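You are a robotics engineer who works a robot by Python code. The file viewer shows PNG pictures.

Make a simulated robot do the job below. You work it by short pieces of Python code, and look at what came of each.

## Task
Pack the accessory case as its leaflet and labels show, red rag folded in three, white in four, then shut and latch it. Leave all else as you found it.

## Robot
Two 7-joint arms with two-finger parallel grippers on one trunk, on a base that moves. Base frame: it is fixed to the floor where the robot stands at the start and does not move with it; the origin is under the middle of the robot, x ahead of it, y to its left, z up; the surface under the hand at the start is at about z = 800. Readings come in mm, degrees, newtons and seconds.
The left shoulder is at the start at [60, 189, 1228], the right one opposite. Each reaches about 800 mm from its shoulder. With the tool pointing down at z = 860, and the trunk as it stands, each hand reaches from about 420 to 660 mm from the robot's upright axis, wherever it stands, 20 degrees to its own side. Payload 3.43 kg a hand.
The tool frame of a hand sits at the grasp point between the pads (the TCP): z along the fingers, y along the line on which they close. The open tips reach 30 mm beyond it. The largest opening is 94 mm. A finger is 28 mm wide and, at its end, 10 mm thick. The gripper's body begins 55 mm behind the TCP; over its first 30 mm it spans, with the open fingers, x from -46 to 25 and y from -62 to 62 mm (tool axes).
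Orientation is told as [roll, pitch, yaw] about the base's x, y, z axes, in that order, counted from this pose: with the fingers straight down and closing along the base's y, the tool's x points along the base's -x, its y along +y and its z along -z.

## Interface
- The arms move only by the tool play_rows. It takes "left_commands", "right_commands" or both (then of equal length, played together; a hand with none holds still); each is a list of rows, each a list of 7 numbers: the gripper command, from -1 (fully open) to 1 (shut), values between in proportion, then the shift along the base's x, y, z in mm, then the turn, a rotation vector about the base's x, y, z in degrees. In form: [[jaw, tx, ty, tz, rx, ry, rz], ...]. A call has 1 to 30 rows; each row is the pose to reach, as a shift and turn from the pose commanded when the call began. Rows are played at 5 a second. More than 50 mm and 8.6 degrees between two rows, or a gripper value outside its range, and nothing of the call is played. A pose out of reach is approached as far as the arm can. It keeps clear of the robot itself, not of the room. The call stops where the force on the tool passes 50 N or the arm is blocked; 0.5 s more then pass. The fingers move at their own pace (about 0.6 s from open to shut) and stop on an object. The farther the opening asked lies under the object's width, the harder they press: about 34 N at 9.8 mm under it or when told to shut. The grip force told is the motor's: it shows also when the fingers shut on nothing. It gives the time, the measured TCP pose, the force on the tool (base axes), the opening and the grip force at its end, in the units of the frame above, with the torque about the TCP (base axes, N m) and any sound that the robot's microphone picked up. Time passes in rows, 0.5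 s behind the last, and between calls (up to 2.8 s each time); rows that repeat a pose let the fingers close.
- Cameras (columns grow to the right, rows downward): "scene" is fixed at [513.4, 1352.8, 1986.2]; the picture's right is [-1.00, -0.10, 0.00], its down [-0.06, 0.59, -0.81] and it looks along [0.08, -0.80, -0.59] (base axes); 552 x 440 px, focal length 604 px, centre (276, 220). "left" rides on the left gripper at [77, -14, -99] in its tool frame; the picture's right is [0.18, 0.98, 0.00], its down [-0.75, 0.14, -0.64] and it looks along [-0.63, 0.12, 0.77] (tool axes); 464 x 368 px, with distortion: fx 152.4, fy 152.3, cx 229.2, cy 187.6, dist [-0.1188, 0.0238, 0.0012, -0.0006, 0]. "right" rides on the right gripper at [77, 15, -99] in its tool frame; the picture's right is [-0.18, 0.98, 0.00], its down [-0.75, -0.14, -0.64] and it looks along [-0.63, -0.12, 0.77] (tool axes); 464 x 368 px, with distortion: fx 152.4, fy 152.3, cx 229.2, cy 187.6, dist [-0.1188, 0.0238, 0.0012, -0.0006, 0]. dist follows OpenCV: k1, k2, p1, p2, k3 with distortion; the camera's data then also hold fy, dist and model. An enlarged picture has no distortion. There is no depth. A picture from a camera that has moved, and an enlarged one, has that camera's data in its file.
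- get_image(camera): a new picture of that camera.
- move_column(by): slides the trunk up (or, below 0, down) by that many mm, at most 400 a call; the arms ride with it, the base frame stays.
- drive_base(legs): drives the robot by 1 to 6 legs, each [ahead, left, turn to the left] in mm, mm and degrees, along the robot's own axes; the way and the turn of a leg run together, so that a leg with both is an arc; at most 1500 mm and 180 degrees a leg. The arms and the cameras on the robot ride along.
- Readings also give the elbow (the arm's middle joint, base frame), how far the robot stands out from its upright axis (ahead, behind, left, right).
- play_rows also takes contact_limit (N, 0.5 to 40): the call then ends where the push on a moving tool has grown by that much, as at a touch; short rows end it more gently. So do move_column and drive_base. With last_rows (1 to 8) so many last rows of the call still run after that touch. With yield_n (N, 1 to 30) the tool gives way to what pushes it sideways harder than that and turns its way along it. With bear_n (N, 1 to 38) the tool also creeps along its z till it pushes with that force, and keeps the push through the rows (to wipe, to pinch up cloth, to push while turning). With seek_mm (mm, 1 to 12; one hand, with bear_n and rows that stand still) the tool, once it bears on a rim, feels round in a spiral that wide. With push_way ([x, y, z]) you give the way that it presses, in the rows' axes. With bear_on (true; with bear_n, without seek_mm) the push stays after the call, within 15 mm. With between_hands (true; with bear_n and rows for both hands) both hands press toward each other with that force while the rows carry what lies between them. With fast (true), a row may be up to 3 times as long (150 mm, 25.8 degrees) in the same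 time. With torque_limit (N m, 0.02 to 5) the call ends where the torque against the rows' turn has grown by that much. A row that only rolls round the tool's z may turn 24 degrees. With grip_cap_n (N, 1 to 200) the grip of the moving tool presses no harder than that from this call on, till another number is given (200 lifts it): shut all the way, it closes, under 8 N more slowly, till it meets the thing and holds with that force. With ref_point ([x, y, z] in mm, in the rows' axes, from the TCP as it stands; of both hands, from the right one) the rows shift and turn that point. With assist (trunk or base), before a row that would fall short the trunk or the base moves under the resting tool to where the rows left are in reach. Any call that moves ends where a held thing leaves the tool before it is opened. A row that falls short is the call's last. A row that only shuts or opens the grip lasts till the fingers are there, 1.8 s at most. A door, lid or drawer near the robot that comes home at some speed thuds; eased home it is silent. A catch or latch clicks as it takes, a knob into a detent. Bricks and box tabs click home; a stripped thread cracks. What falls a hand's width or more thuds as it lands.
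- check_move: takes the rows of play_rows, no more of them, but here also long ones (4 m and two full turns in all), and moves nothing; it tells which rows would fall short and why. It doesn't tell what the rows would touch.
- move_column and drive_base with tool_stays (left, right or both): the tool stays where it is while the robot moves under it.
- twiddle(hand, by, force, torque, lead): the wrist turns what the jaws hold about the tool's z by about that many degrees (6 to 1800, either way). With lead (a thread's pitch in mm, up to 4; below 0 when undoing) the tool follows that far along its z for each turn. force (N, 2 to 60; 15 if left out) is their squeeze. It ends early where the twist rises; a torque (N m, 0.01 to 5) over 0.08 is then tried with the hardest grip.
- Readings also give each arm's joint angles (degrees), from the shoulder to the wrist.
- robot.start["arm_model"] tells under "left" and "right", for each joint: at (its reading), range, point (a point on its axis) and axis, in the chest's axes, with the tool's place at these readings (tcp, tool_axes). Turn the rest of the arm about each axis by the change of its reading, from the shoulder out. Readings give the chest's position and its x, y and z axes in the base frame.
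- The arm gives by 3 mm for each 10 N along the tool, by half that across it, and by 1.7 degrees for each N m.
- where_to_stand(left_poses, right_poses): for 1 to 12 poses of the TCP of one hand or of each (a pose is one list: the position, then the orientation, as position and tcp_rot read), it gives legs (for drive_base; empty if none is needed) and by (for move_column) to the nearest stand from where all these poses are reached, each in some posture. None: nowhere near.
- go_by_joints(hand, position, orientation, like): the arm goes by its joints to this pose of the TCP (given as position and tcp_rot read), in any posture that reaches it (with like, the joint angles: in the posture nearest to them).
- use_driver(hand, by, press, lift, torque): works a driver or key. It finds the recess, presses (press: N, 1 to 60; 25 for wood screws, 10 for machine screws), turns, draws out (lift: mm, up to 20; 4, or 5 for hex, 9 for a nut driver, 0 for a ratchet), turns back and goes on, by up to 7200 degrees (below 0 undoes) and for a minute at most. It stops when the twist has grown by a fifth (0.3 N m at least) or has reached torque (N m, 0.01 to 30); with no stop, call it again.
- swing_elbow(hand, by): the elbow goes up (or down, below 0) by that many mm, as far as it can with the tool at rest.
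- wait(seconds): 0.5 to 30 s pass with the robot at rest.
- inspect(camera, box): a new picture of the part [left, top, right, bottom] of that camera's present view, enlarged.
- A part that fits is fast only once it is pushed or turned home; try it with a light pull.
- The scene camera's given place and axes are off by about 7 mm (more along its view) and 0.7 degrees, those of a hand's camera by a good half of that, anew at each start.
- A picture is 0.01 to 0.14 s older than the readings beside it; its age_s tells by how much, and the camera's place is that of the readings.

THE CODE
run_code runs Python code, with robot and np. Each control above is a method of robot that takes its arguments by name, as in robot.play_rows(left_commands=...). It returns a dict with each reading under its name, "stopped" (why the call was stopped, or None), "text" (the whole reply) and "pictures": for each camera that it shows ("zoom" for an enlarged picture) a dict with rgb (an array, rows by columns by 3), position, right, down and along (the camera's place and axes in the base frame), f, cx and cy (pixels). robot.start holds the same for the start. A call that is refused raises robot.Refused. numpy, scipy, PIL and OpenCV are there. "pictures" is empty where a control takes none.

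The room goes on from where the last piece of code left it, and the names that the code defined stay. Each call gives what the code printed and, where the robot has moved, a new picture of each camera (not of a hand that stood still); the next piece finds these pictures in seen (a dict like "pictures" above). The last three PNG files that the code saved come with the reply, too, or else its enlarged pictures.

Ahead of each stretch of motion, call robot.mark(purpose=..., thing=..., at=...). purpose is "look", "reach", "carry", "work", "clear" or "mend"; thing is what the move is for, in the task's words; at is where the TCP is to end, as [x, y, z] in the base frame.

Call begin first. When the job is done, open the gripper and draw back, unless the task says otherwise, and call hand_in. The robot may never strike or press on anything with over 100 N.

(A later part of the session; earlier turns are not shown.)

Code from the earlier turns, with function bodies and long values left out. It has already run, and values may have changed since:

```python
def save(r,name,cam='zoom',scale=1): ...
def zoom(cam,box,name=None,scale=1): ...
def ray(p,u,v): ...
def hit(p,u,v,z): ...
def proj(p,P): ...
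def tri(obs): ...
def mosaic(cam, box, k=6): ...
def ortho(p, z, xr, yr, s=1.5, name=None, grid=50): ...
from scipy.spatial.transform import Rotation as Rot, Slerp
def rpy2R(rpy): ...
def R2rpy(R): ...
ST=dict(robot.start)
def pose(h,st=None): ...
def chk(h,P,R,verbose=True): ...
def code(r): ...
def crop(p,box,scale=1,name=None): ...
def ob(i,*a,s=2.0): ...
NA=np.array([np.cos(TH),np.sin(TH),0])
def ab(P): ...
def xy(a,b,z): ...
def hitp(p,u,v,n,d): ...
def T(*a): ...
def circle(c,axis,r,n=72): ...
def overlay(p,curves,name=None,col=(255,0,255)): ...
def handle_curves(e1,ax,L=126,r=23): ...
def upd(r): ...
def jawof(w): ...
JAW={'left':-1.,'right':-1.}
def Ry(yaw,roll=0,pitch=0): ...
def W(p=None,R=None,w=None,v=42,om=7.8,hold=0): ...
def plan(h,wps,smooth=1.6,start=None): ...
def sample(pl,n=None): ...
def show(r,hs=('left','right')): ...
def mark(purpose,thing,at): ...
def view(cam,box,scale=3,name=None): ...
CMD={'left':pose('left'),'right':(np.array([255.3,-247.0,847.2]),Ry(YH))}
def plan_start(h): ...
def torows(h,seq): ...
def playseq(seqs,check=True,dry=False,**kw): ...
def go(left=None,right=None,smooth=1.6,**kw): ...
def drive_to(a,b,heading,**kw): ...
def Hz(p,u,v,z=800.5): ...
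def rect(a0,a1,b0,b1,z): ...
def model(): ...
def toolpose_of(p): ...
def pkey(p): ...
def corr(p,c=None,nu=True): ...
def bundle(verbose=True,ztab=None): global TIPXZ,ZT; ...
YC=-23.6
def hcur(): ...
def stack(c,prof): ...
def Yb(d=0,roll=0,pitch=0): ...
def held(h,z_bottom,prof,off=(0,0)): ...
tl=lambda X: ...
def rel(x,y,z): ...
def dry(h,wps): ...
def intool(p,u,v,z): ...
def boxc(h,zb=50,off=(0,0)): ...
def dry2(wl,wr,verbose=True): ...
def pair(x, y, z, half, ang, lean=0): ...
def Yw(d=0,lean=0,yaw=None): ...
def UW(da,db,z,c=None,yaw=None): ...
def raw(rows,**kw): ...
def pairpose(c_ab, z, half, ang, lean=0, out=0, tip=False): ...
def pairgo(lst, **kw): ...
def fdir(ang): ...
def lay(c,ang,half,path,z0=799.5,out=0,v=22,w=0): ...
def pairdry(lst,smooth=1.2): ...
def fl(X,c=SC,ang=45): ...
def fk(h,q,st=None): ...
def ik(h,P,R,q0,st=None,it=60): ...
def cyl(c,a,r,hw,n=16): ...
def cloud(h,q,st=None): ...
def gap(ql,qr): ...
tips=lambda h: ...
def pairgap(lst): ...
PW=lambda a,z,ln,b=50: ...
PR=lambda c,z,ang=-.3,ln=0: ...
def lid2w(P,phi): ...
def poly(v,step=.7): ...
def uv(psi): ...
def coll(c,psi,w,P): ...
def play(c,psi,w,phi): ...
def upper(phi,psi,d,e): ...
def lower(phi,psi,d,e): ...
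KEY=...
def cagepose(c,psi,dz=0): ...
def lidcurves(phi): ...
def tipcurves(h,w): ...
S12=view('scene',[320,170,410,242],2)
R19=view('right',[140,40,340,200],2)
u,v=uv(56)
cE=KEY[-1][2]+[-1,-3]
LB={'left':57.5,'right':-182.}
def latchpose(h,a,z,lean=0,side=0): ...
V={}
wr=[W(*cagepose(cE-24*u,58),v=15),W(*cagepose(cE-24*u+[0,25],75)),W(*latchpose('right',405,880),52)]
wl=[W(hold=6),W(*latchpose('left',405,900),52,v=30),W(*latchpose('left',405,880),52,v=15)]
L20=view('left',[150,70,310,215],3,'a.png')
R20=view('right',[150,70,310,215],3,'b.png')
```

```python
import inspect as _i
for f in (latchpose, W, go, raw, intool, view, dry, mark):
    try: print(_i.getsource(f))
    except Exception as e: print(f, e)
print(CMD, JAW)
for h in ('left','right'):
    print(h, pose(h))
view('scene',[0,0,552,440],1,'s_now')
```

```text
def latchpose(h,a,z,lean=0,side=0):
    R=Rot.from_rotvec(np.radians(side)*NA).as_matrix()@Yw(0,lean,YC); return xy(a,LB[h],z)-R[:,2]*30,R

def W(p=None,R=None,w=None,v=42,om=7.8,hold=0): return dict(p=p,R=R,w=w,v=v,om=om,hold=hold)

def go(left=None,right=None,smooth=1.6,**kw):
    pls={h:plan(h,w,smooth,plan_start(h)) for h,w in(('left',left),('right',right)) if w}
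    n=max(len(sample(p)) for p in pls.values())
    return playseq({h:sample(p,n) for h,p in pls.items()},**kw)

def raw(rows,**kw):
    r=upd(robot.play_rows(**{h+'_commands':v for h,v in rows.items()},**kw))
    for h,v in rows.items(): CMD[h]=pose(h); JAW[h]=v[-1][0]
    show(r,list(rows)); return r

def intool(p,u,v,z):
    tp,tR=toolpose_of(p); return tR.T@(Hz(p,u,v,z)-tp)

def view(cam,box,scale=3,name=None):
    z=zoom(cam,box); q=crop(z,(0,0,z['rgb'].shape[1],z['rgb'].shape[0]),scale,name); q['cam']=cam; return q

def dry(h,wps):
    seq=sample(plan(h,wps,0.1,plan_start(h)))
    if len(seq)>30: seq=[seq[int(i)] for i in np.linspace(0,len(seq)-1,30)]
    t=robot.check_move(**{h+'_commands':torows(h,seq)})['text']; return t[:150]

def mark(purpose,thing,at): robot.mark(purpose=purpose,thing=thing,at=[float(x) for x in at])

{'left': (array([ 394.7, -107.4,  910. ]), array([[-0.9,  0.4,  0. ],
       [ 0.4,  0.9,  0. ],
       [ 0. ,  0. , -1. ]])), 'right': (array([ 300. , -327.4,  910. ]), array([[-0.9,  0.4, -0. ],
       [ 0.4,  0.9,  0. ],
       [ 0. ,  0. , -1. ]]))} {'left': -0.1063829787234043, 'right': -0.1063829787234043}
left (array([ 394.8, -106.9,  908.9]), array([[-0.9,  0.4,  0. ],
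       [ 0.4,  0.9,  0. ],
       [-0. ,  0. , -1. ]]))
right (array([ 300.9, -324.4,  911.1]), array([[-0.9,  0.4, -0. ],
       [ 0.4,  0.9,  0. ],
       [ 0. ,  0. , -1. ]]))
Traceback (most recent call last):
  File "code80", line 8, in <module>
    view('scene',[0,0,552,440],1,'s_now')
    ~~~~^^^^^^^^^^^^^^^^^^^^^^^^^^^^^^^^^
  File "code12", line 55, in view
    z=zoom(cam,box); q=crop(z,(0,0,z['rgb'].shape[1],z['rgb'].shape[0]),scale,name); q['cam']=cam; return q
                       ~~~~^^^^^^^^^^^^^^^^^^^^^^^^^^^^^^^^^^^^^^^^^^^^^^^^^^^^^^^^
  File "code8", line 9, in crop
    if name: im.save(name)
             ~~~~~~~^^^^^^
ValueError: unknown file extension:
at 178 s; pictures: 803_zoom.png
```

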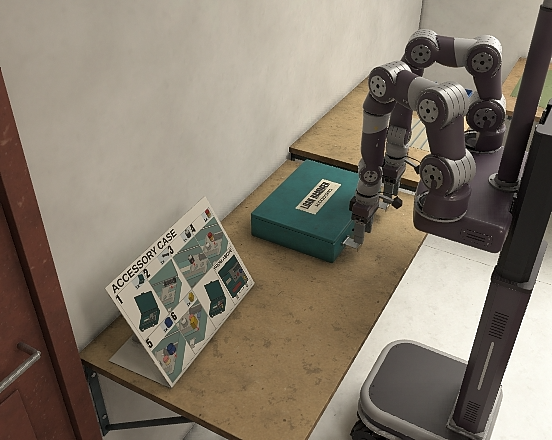

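```python
L21=view('left',[130,50,330,240],2,'l21.png')
R21=view('right',[130,50,330,240],2,'r21.png')
S15=view('scene',[320,180,420,270],2,'s15.png')
for pic,pts in ((L20,[(575,663),(793,703)]),(R20,[(547,690),(769,652)])):
    print([intool(pic,u,v,851.5).round(1) for u,v in pts],[ab(Hz(pic,u,v,851.5)).round(1) for u,v in pts])
for pic,pts in ((L20,[(540,878),(735,908)]),(R20,[(610,900),(806,873)])):
    print([intool(pic,u,v,845).round(1) for u,v in pts],[ab(Hz(pic,u,v,845)).round(1) for u,v in pts])
```

```text
[array([ -4.7, -18.4,  59. ]), array([-5.1, 17.1, 59. ])] [array([408.3,  40.3, 851.5]), array([408.7,  75.8, 851.5])]
[array([ -3.2, -20.7,  58.1]), array([-3.5, 14.5, 58.3])] [array([ 406.2, -199.9,  851.5]), array([ 406.4, -164.7,  851.5])]
[array([-53.7, -19.7,  65.5]), array([-53.9,  18.5,  65.5])] [array([457.2,  38.8, 845. ]), array([457.6,  77. , 845. ])]
[array([-51.2, -22.2,  64.2]), array([-52. ,  15.2,  64.4])] [array([ 454.1, -201.3,  845. ]), array([ 454.8, -163.9,  845. ])]
at 178 s; pictures: l21.png, r21.png, s15.png
```

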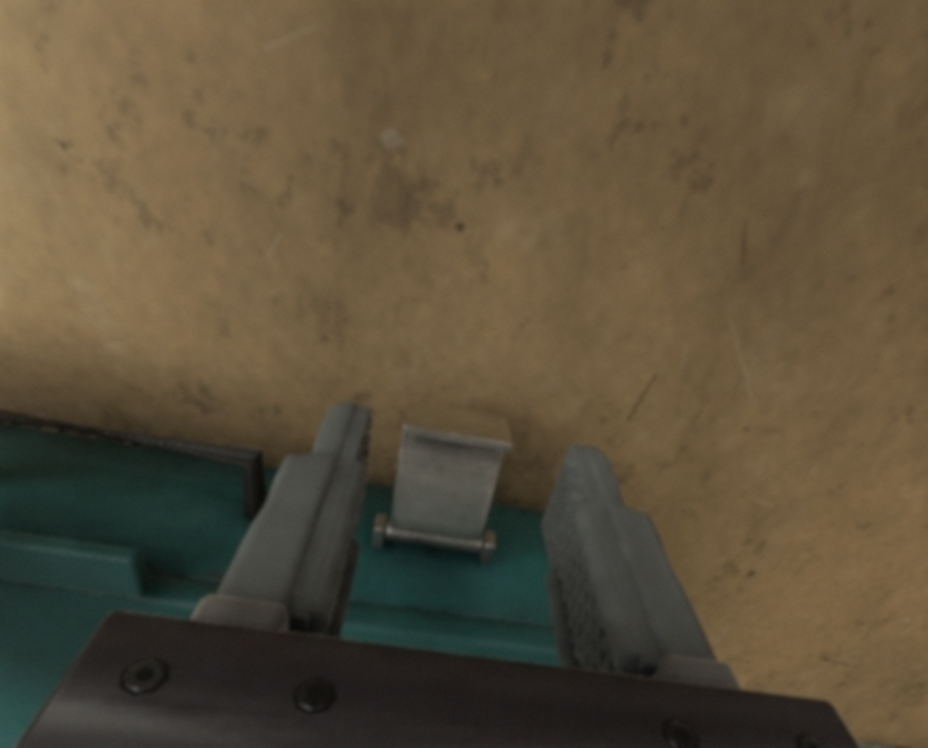

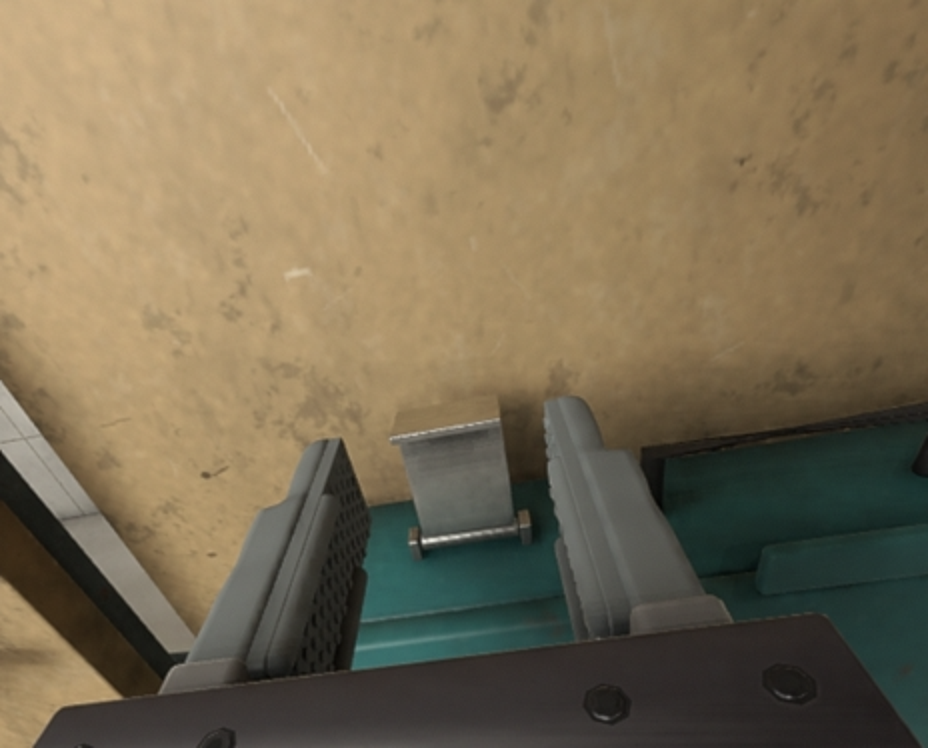

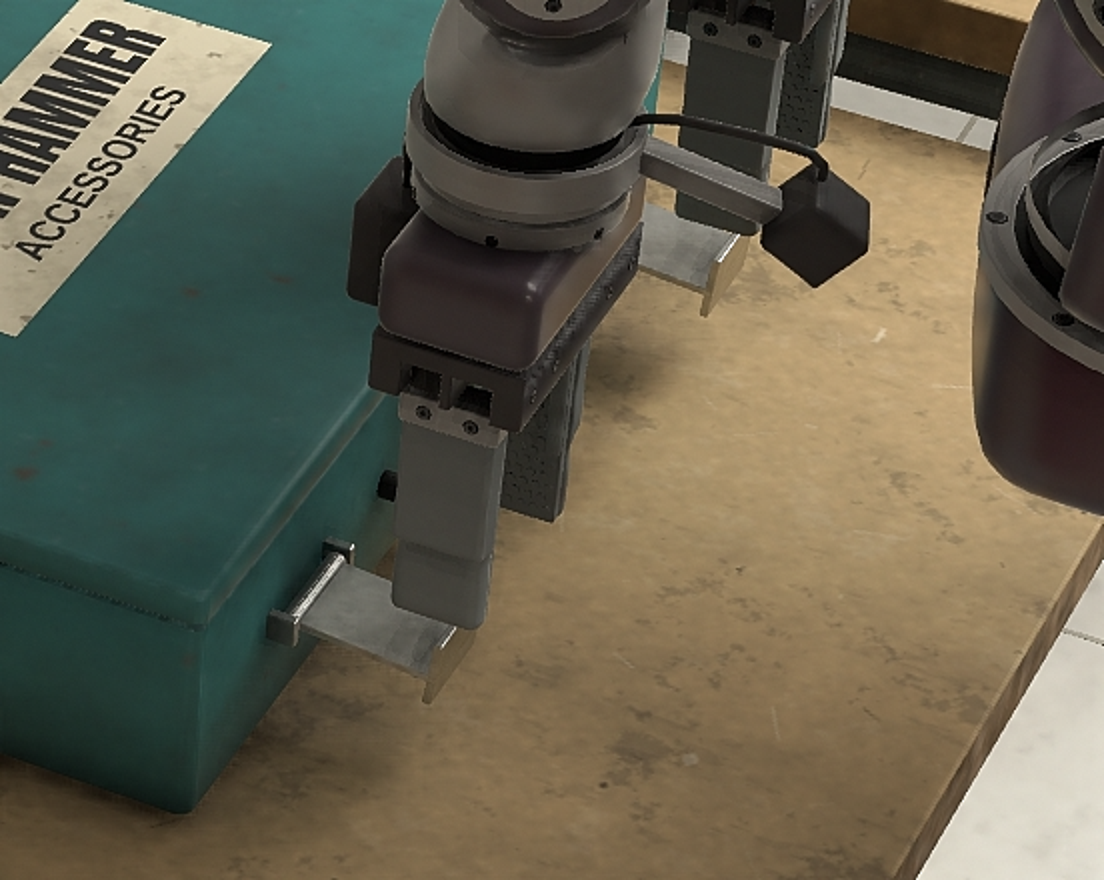

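```python
for pic,h,tips,lat in ((L21,'left',[(372,409),(569,447)],[(403,427),(512,445)]),(R21,'right',[(341,439),(545,401)],[(390,437),(501,418)])):
    zt=pose(h)[0][2]-30
    print(h,[intool(pic,u,v,zt).round(1) for u,v in tips],[intool(pic,u,v,851.5).round(1) for u,v in lat])
piv=np.array([455.,845.]); rad=48
def jn(th): return piv+rad*np.array([-np.cos(np.radians(th)),np.sin(np.radians(th))])
for th in range(-4,100,8): print(th,jn(th).round(1),(jn(th)+[-6,-10]).round(1))
for h in('left','right'):
    wps=[W(*latchpose(h,401,831))]+[W(*latchpose(h,*(jn(th)+[-6,-10]))) for th in (10,25,40,55,70,80,90)]
    print(dry(h,wps))
print(ST['text'] if isinstance(ST,dict) and 'text' in ST else ST)
```

```text
left [array([ 12.2, -26.5,  31.6]), array([11.3, 26.7, 31.5])] [array([ -5.4, -18.6,  59. ]), array([-5. , 17.3, 59. ])]
right [array([ 13.5, -26.1,  28.6]), array([13.8, 26.3, 28.9])] [array([ -2.7, -20.5,  58.1]), array([-3. , 15. , 58.3])]
-4 [407.1 841.7] [401.1 831.7]
4 [407.1 848.3] [401.1 838.3]
12 [408. 855.] [402. 845.]
20 [409.9 861.4] [403.9 851.4]
28 [412.6 867.5] [406.6 857.5]
36 [416.2 873.2] [410.2 863.2]
44 [420.5 878.3] [414.5 868.3]
52 [425.4 882.8] [419.4 872.8]
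60 [431.  886.6] [425.  876.6]
68 [437.  889.5] [431.  879.5]
76 [443.4 891.6] [437.4 881.6]
84 [450.  892.7] [444.  882.7]
92 [456.7 893. ] [450.7 883. ]
every row is in reach
every row is in reach
t: 0.0
left_position: [344.4, -64.6, 1002.3]
left_tcp_rot: [-0.2, 0.1, 0.0]
left_ft_force: [0.8, 0.3, 0.5]
left_moment: [-0.03, -0.03, 0.02]
left_gripper_width: 94.1
left_finger_force: 0.0
left_joint angles: [-41.7, 29.7, 23.7, 99.9, 0.1, 26.6, 41.7]
left_elbow: [228.7, 37.7, 1432.9]
right_position: [284.7, -379.2, 1039.7]
right_tcp_rot: [0.1, 0.2, 0.1]
right_ft_force: [-0.2, 0.3, 0.3]
right_moment: [0.0, 0.03, 0.03]
right_gripper_width: 94.3
right_finger_force: 0.0
right_joint angles: [40.1, 13.0, 25.6, 120.0, 0.0, 21.3, -40.1]
right_elbow: [183.5, -293.5, 1484.8]
trunk travel left (down, up): [-800.0, 190.0]
robot x, y, heading: [1.0, -0.5, -0.1]
stands out: [399.0, 230.0, 280.0, 441.0]
chest position: [1.1, -1.1, 1227.7]
chest axes: [[1.0, 0.0, -0.0011], [0.0, 1.0, 0.0014], [0.0011, -0.0014, 1.0]]
at 178 s; pictures: scene
```

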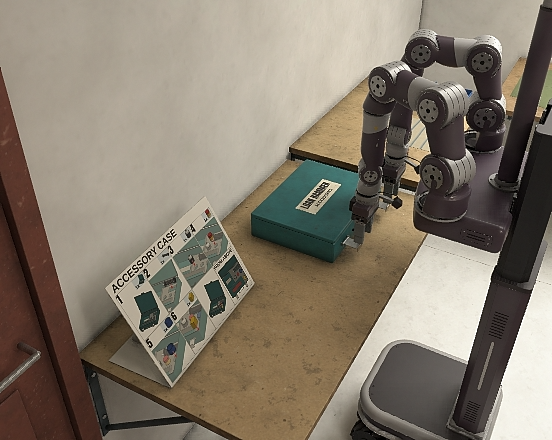

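```python
LB['left']=57.2; LB['right']=-184.0
pl,Rl=latchpose('left',401.5,831); pr,Rr=latchpose('right',400.5,831)
mark('reach','latches',pl)
r=go(left=[W(pl,Rl,w=48,v=18)],right=[W(pr,Rr,w=48,v=18)],smooth=1.0)
for h in('left','right'): print(h,ab(pose(h)[0]).round(1))
L22=view('left',[130,50,330,240],2,'l22.png')
R22=view('right',[130,50,330,240],2,'r22.png')
S16=view('scene',[320,180,420,270],2,'s16.png')
```

```text
left ab [400.4  59.4 859.9] xyz [391.2, -103.8, 859.9] rot [0.1, 0.1, -23.5] F [0.2, -0.1, -0.5] w 48.0 g 0.0 q [-22.6, 18.3, 75.5, 86.3, 46.7, -0.2, -23.7]
right ab [ 397.7 -181.3  862.5] xyz [293.6, -323.8, 862.5] rot [-0.3, 0.2, -23.7] F [-1.2, -0.8, -0.2] w 48.3 g 0.1 q [-11.5, 13.9, 80.5, 85.8, -76.8, 0.3, 88.0]
t 179.6 stopped None ["left joints allow a turn about the tool's z of: [360.0, -310.0]", "right joints allow a turn about the tool's z of: [320.0, -340.0]"]
left [400.4  59.4 859.9]
right [ 397.7 -181.3  862.5]
at 180 s; pictures: scene, right, left, l22.png, r22.png, s16.png
```

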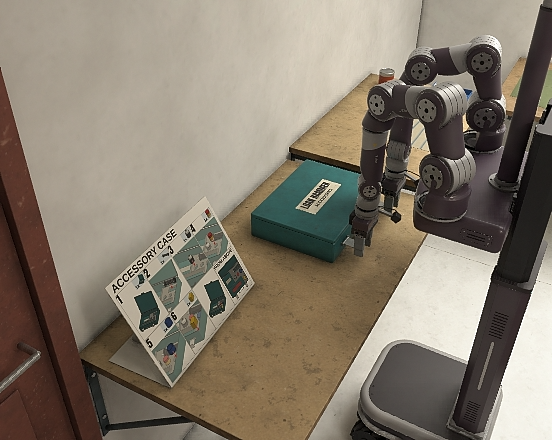

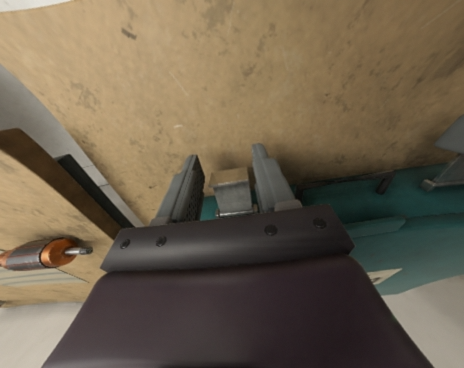

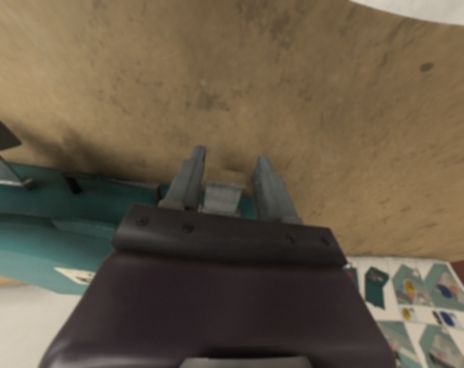

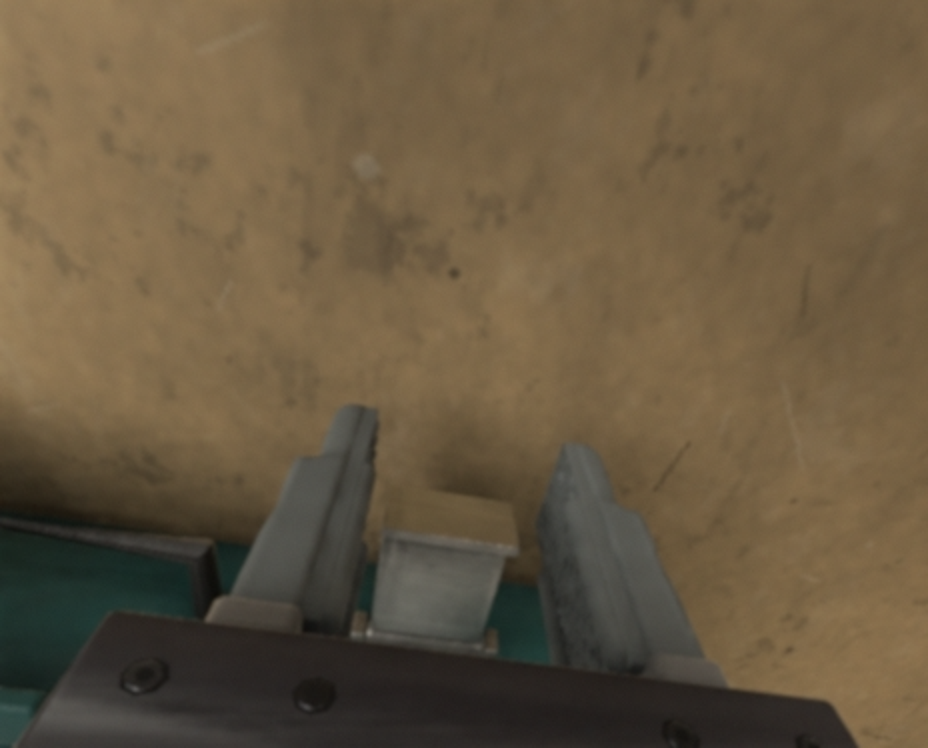

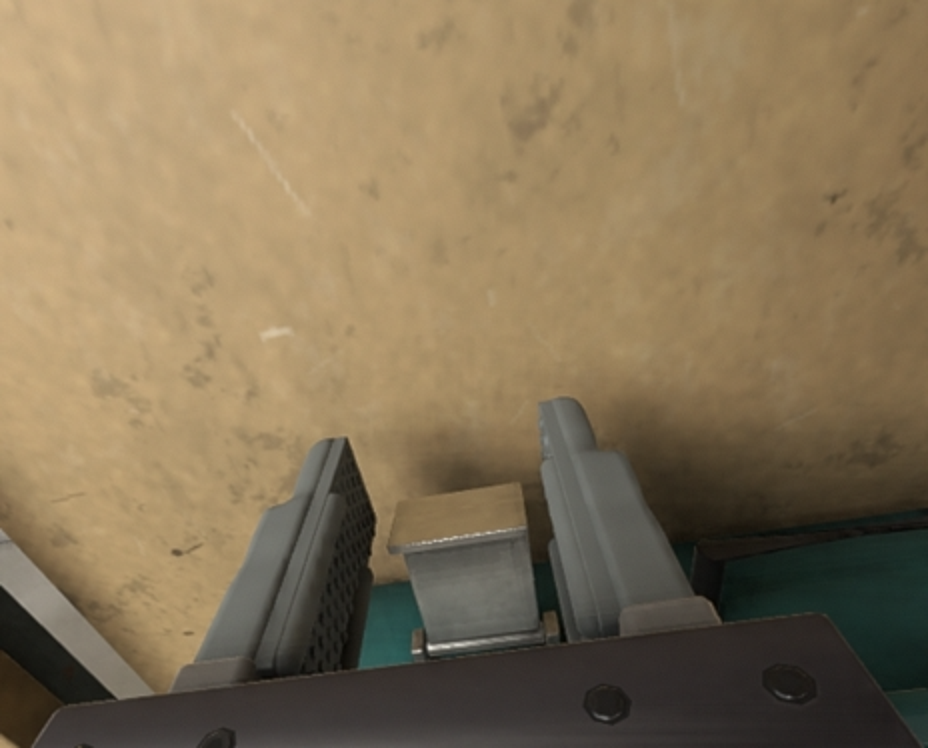

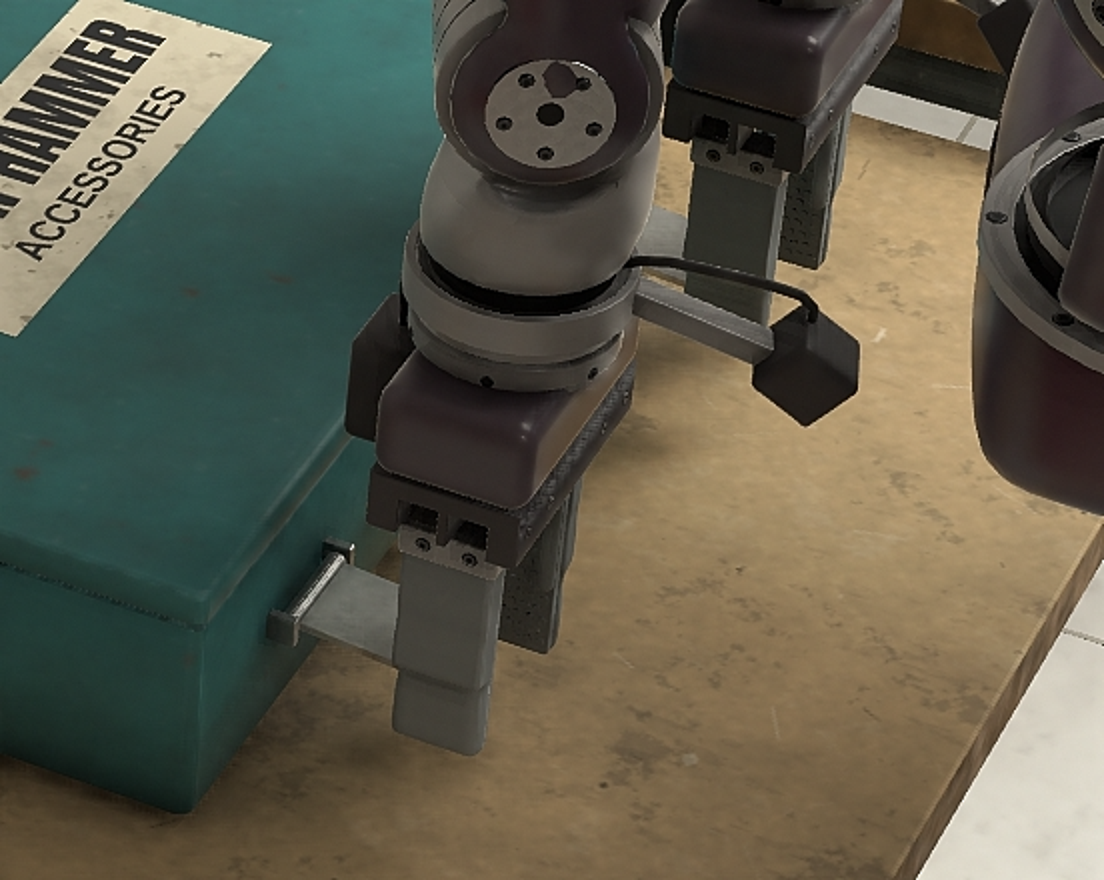

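```python
for pic,h,lat in ((L22,'left',[(384,534),(517,549)]),(R22,'right',[(389,548),(527,530)])):
    print(h,[intool(pic,u,v,851.5).round(1) for u,v in lat],[ab(Hz(pic,u,v,851.5)).round(1) for u,v in lat])
# by known width 35.4: depth from the camera
for pic,h,lat in ((L22,'left',[(384,534),(517,549)]),(R22,'right',[(389,548),(527,530)])):
    for z in (846,849,852,855):
        a_,b_=[intool(pic,u,v,z) for u,v in lat]; print(h,z,np.linalg.norm(a_-b_).round(1),((a_+b_)/2).round(1))
print(T((L21,403,427),(L22,384,534)),T((L21,512,445),(L22,517,549)))
print(T((R21,390,437),(R22,389,548)),T((R21,501,418),(R22,527,530)))
```

```text
left [array([ -9.7, -18.8,   8.8]), array([-8.2, 15.4,  8.8])] [array([410.1,  41.8, 851.5]), array([408.7,  76. , 851.5])]
right [array([-10.8, -18.4,  11.8]), array([-11.6,  17.4,  11.7])] [array([ 408.2, -198.8,  851.5]), array([ 409.1, -163. ,  851.5])]
left 846 36.0 [-13.3  -0.9  14.3]
left 849 35.1 [-10.9  -1.3  11.3]
left 852 34.1 [-8.6 -1.7  8.3]
left 855 33.1 [-6.2 -2.1  5.3]
right 846 37.7 [-15.5  -1.3  17.2]
right 849 36.7 [-13.1  -0.9  14.2]
right 852 35.7 [-10.8  -0.5  11.3]
right 855 34.7 [-8.5 -0.   8.3]
(array([ 390. , -123.3,  855.4]), array([407. ,  41. , 855.4]), [0.8, 0.8]) (array([405.4, -91.9, 851.6]), array([408.7,  75.9, 851.6]), [0.0, 0.0])
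(array([ 291.7, -340.5,  858.5]), array([ 402.5, -197.3,  858.5]), [0.8, 0.8]) (array([ 303.1, -308.8,  862.6]), array([ 400.5, -163.7,  862.6]), [0.6, 0.6])
at 180 s; pictures: none, as the robot has not moved
```

```python
A0={'left':402.5,'right':402.5}; LB['left']=56.0; LB['right']=-184.4
mark('work','latches',latchpose('left',450,883)[0])
r=go(left=[W(*latchpose('left',A0['left'],831),w=26,hold=3)],right=[W(*latchpose('right',A0['right'],831),w=26,hold=3)],smooth=0.3,grip_cap_n=14)
rad=48.5
def dj(th): 
    f=lambda t: rad*np.array([-np.cos(np.radians(t)),np.sin(np.radians(t))])
    return f(th)-f(-4)
def arc(h,ths,v=6): return [W(*latchpose(h,A0[h]+dj(t)[0],831+dj(t)[1]),v=v) for t in ths]
if all(30<r[h+'_gripper_width']<38 for h in('left','right')):
    ths=list(np.arange(3,74,7))
    r=go(left=arc('left',ths),right=arc('right',ths),smooth=0.3,contact_limit=16)
    print(r['text'][-400:])
L23=view('left',[130,50,330,240],2,'l23.png')
R23=view('right',[130,50,330,240],2,'r23.png')
S17=view('scene',[320,180,420,270],2,'s17.png')
```

```text
left ab [401.   57.4 859.9] xyz [391.0, -105.9, 859.9] rot [0.1, 0.1, -23.5] F [0.2, -0.8, 1.2] w 35.9 g 12.2 q [-22.8, 18.9, 74.9, 86.3, 46.8, -0.1, -23.5]
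right ab [ 400.2 -181.5  862.3] xyz [295.8, -325.0, 862.3] rot [-0.2, 0.4, -23.6] F [0.5, -0.4, -0.4] w 35.9 g 12.5 q [-11.2, 15.2, 78.9, 86.2, -76.9, 0.1, 87.8]
t 180.5 stopped None ["left joints allow a turn about the tool's z of: [360.0, -310.0]", "right joints allow a turn about the tool's z of: [320.0, -340.0]"]
left ab [435.   57.4 910.9] xyz [422.2, -119.3, 910.9] rot [0.1, 0.4, -23.5] F [-0.5, 1.4, 0.5] w 36.0 g 12.7 q [-19.9, 29.7, 41.9, 108.6, 44.9, 0.1, -24.6]
right ab [ 434.6 -181.8  913.4] xyz [327.2, -338.9, 913.4] rot [-0.1, 0.7, -23.7] F [-2.1, -1.3, 0.2] w 36.1 g 12.1 q [-9.8, 26.8, 45.2, 108.5, -75.9, 0.0, 85.4]
t 183.6 stopped None ["left joints allow a turn about the tool's z of: [350.0, -310.0]", "right joints allow a turn about the tool's z of: [320.0, -340.0]"]
30.7, 1389.2]
left joints allow a turn about the tool's z of: [350.0, -310.0]
right joints allow a turn about the tool's z of: [320.0, -340.0]
trunk travel left (down, up): [-803.0, 187.0]
robot x, y, heading: [91.9, -78.4, -24.3]
stands out: [380.0, 256.0, 272.0, 265.0]
chest position: [94.8, -78.0, 1231.0]
chest axes: [[0.9138, -0.4062, -0.0007], [0.4062, 0.9138, 0.0003], [0.0005, -0.0005, 1.0]]
at 184 s; pictures: scene, right, left, l23.png, r23.png, s17.png
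```

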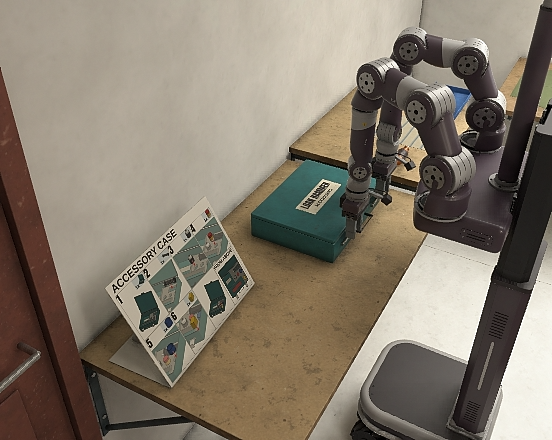

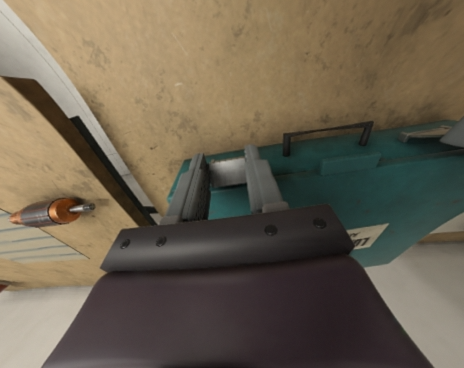

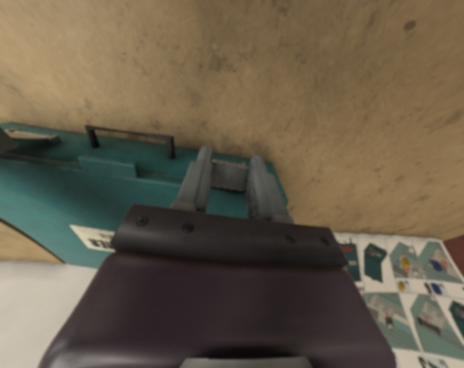

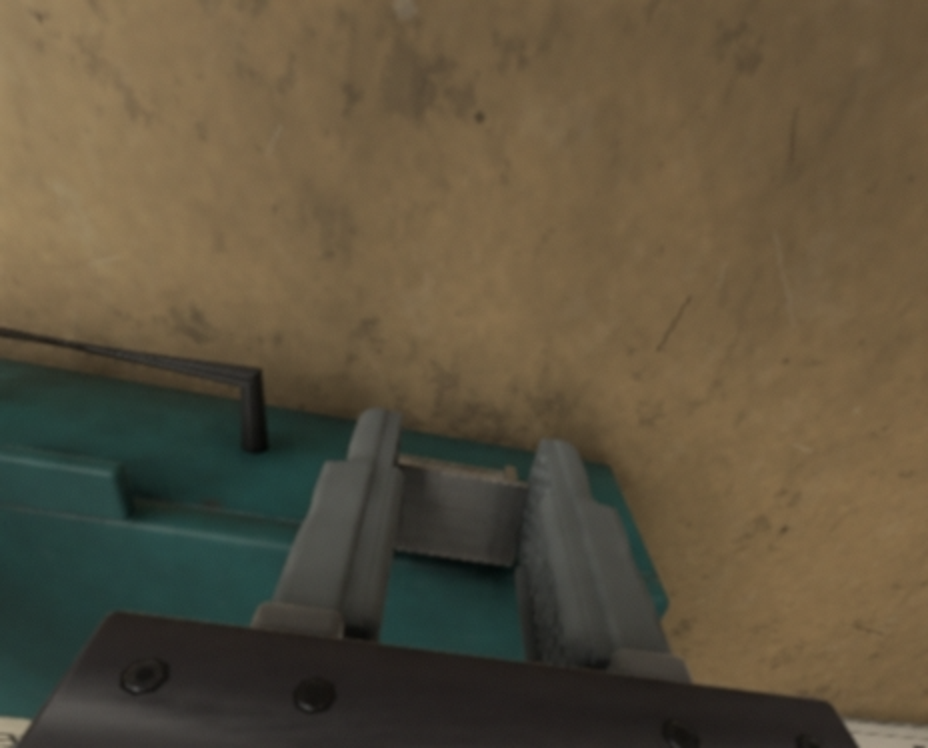

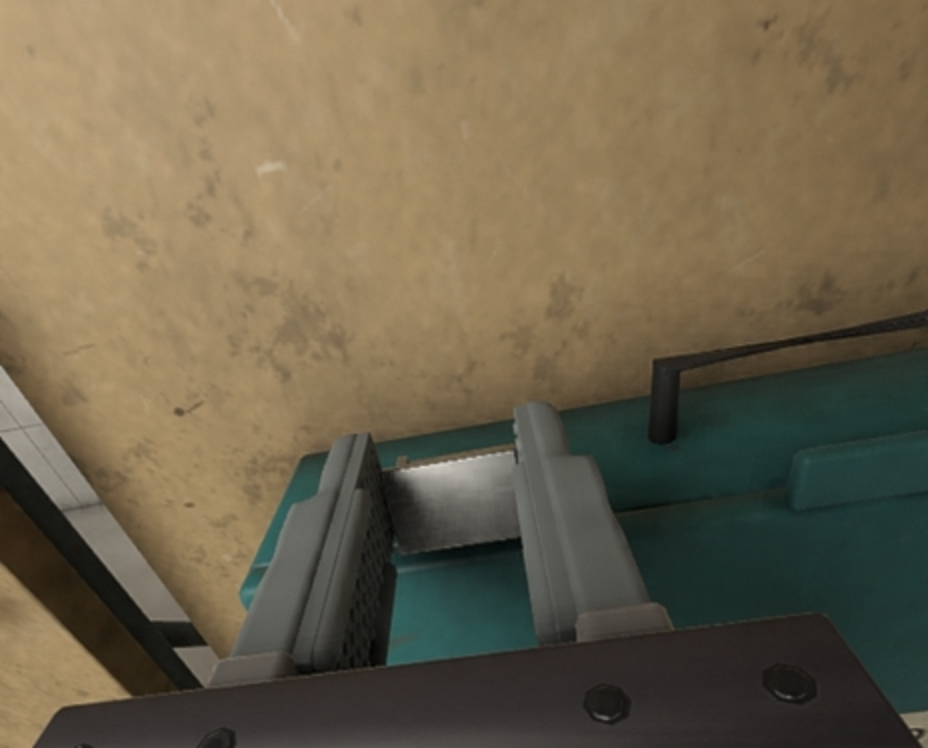

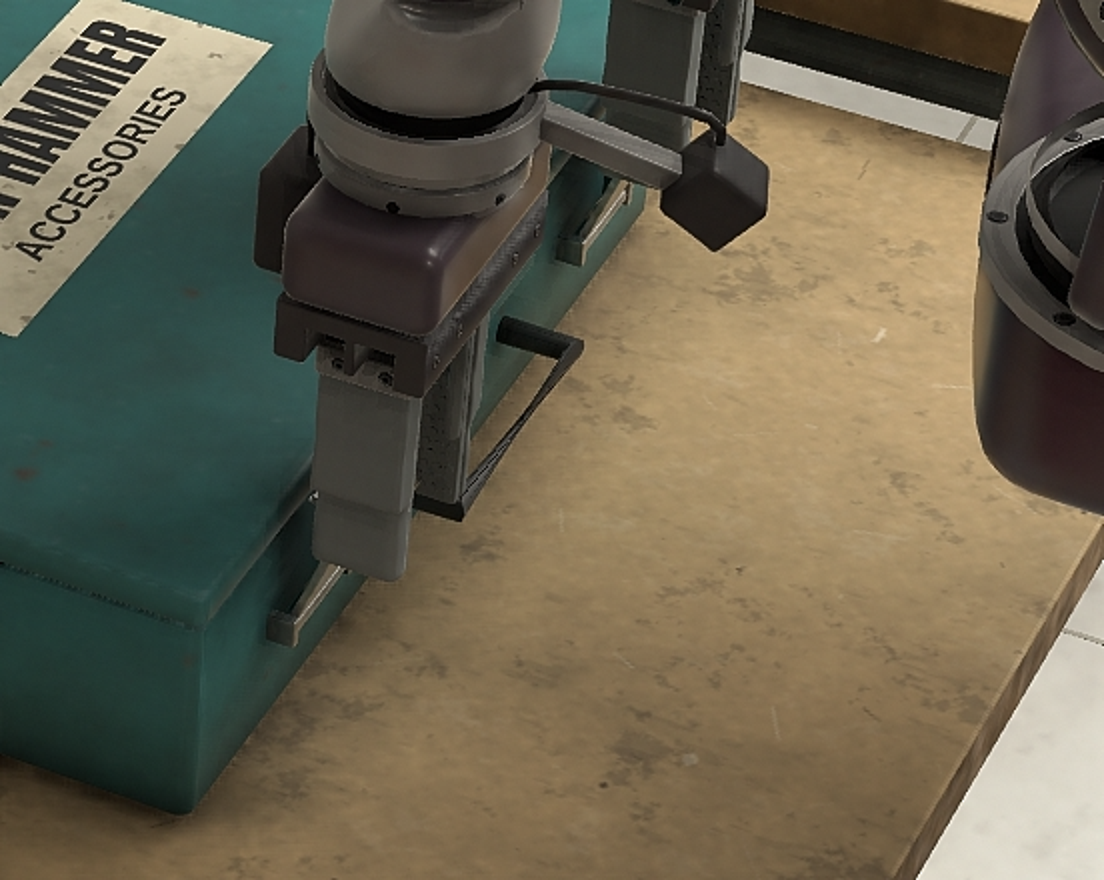

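```python
for pic,h,e1,e2 in ((L23,'left',[(402,468),(527,484)],[(395,549),(513,567)]),(R23,'right',[(386,472),(515,451)],[(400,553),(520,537)])):
    for e in(e1,e2):
        best=min(np.arange(875,905,0.5),key=lambda z:abs(np.linalg.norm(intool(pic,*e[0],z)-intool(pic,*e[1],z))-35.5))
        print(h,best,((intool(pic,*e[0],best)+intool(pic,*e[1],best))/2).round(1),ab((Hz(pic,*e[0],best)+Hz(pic,*e[1],best))/2).round(1))
mark('work','latches',latchpose('left',452,883)[0])
ths=[77,81,85,88,91]
r=go(left=arc('left',ths,3),right=arc('right',ths,3),smooth=0.3,contact_limit=14)
print(r['text'][:300]); print([l for l in r['text'].split('\n') if 'sound' in l.lower() or 'click' in l.lower() or 'heard' in l.lower()])
L24=view('left',[130,50,330,240],2,'l24.png')
R24=view('right',[130,50,330,240],2,'r24.png')
S18=view('scene',[320,180,420,270],2,'s18.png')
```

```text
left 881.5 [-2.8  0.9 31.2] [437.2  58.9 881.5]
left 890.5 [-25.4   2.2  22.1] [459.9  60.1 890.5]
right 880.5 [ 0.3 -0.3 31.2] [ 433.2 -182.5  880.5]
right 886.0 [-24.1  -2.3  25.3] [ 457.7 -184.6  886. ]
left ab [448.5  58.  913. ] xyz [434.9, -124.1, 913.0] rot [0.1, 0.3, -23.5] F [-1.2, 4.5, 3.1] w 36.0 g 12.1 q [-18.9, 36.6, 30.2, 113.4, 44.3, -0.1, -25.1]
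right ab [ 447.3 -182.3  914.7] xyz [338.7, -344.4, 914.7] rot [-0.2, 0.8, -23.7] F [-5.1, -0.9, -0.5] w 35.8 g 12.2 q [-9.4, 33.3, 34.8, 112.5, -75.7, 0.1, 84.7]
t 185.2 stopped None ["left joints allow a turn about the tool's z of: [350.0, -310.0]", "right joints allow a turn about the tool's z of: [320.0, -340.0]"]
t: 185.2
left_position: [434.9, -124.1, 913.0]
left_tcp_rot: [0.1, 0.3, -23.5]
left_ft_force: [-1.2, 4.5, 3.1]
left_moment: [0.18, 0.0, -0.08]
left_gripper_width: 36.0
left_finger_force: 12.1
left_joint angles: [-18.9, 36.6, 30.2, 113.4, 44.3, -0.1, -25.1]
left_elbow: [414.7, -101.5, 1390.4]
right_p
[]
at 185 s; pictures: scene, right, left, l24.png, r24.png, s18.png
```

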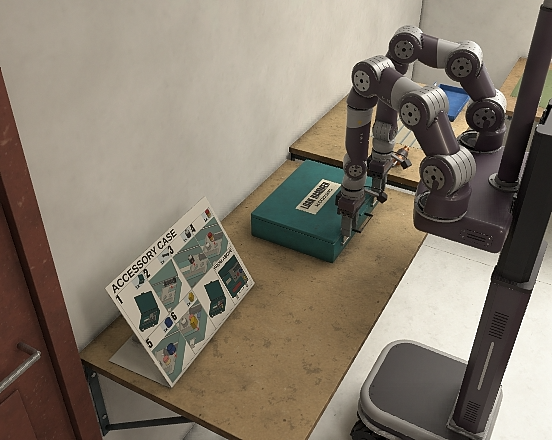

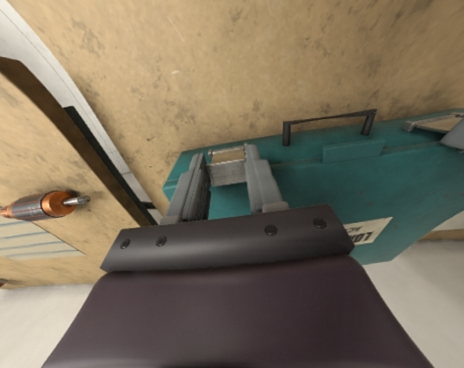

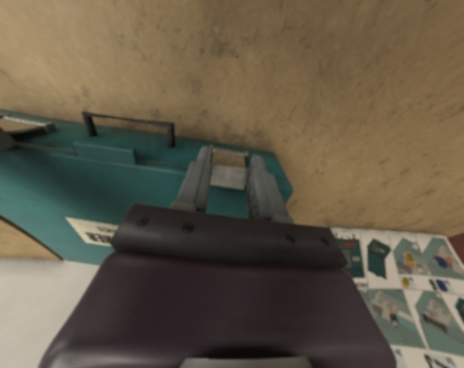

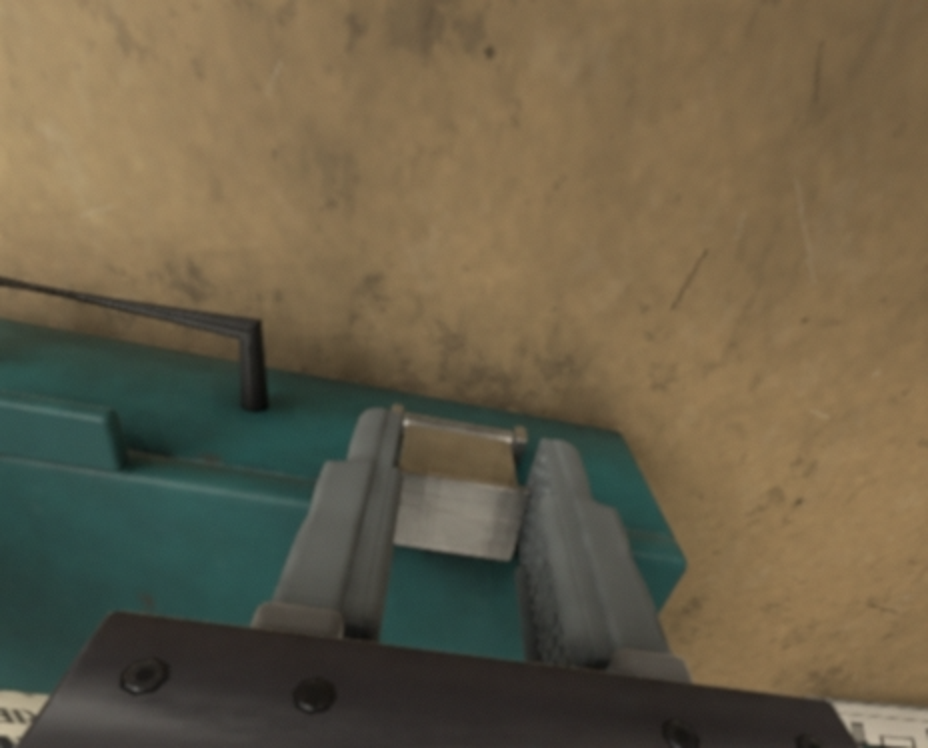

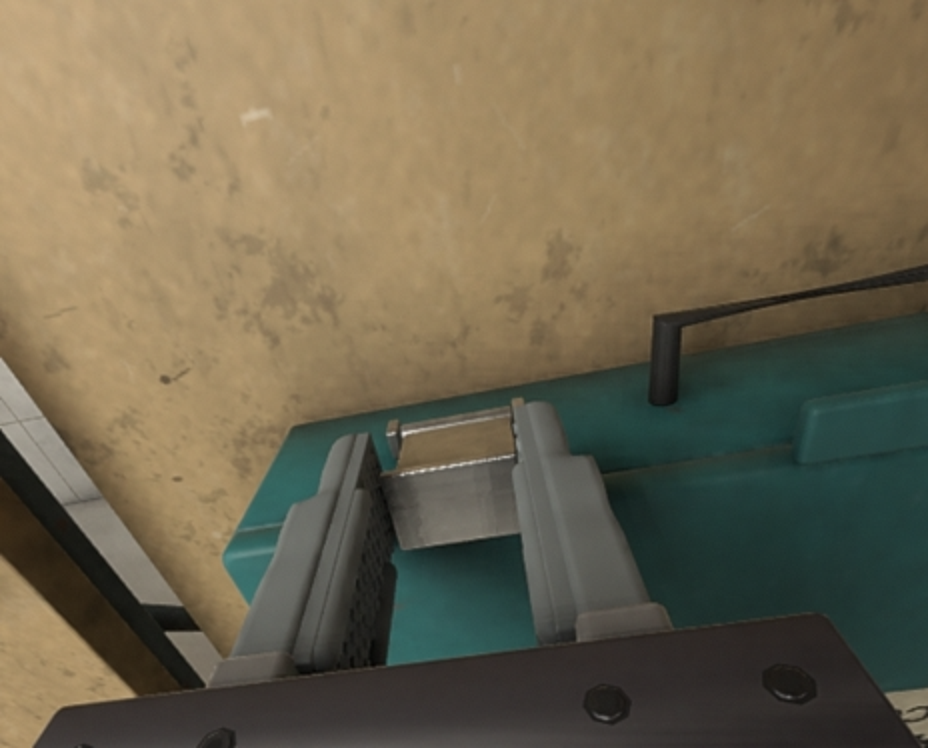

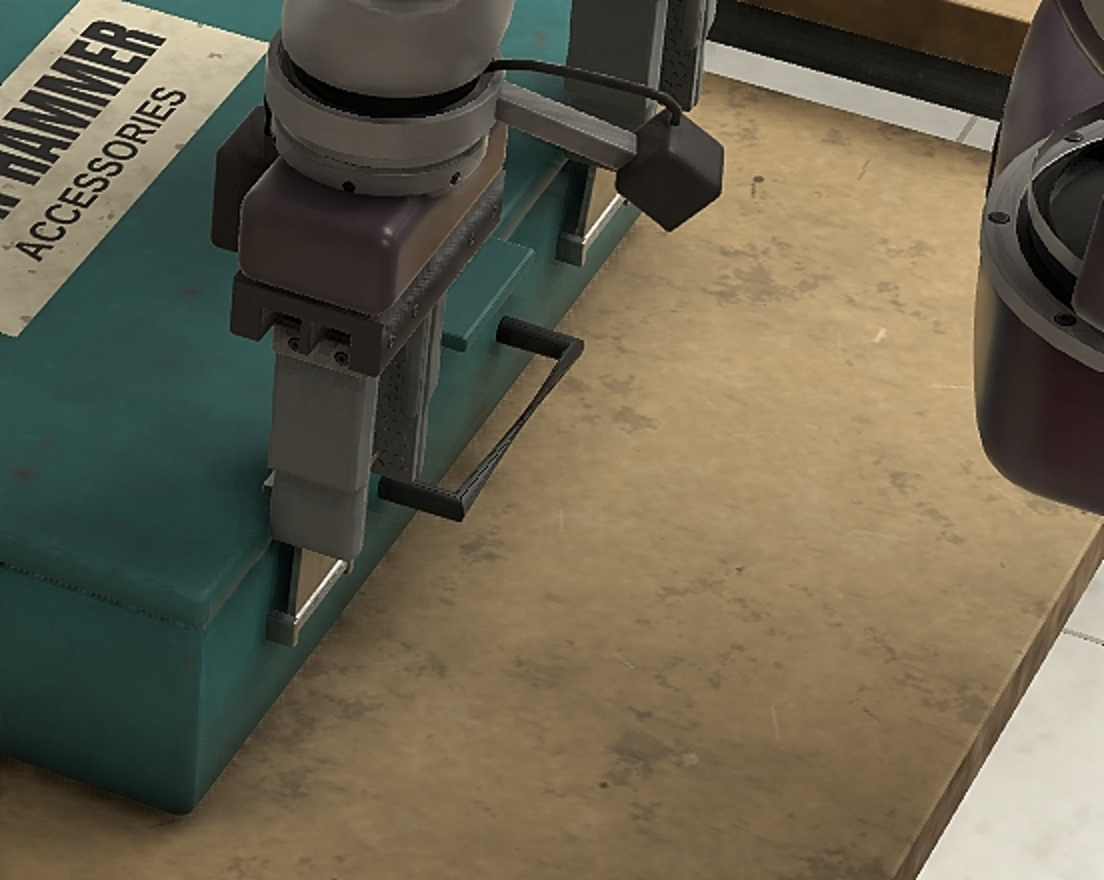

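```python
print(r['text'])
print([k for k in r.keys()])
L25=view('left',[190,135,280,205],2,'l25.png')
R25=view('right',[185,135,275,205],2,'r25.png')
S19=view('scene',[335,215,365,250],2,'s19.png')
```

```text
t: 185.2
left_position: [434.9, -124.1, 913.0]
left_tcp_rot: [0.1, 0.3, -23.5]
left_ft_force: [-1.2, 4.5, 3.1]
left_moment: [0.18, 0.0, -0.08]
left_gripper_width: 36.0
left_finger_force: 12.1
left_joint angles: [-18.9, 36.6, 30.2, 113.4, 44.3, -0.1, -25.1]
left_elbow: [414.7, -101.5, 1390.4]
right_position: [338.7, -344.4, 914.7]
right_tcp_rot: [-0.2, 0.8, -23.7]
right_ft_force: [-5.1, -0.9, -0.5]
right_moment: [0.05, 0.13, -0.03]
right_gripper_width: 35.8
right_finger_force: 12.2
right_joint angles: [-9.4, 33.3, 34.8, 112.5, -75.7, 0.1, 84.7]
right_elbow: [309.1, -337.9, 1391.2]
left joints allow a turn about the tool's z of: [350.0, -310.0]
right joints allow a turn about the tool's z of: [320.0, -340.0]
trunk travel left (down, up): [-803.0, 187.0]
robot x, y, heading: [92.0, -78.4, -24.3]
stands out: [393.0, 256.0, 272.0, 265.0]
chest position: [94.5, -77.9, 1230.8]
chest axes: [[0.9138, -0.4062, -0.0003], [0.4062, 0.9138, 0.0003], [0.0002, -0.0004, 1.0]]
['stopped', 'text', 't', 'left_position', 'left_tcp_rot', 'left_ft_force', 'left_moment', 'left_gripper_width', 'left_finger_force', 'left_joint angles', 'left_elbow', 'right_position', 'right_tcp_rot', 'right_ft_force', 'right_moment', 'right_gripper_width', 'right_finger_force', 'right_joint angles', 'right_elbow', "left joints allow a turn about the tool's z of", "right joints allow a turn about the tool's z of", 'trunk travel left (down, up)', 'robot x, y, heading', 'stands out', 'chest position', 'chest axes', 'pictures']
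at 185 s; pictures: l25.png, r25.png, s19.png
```

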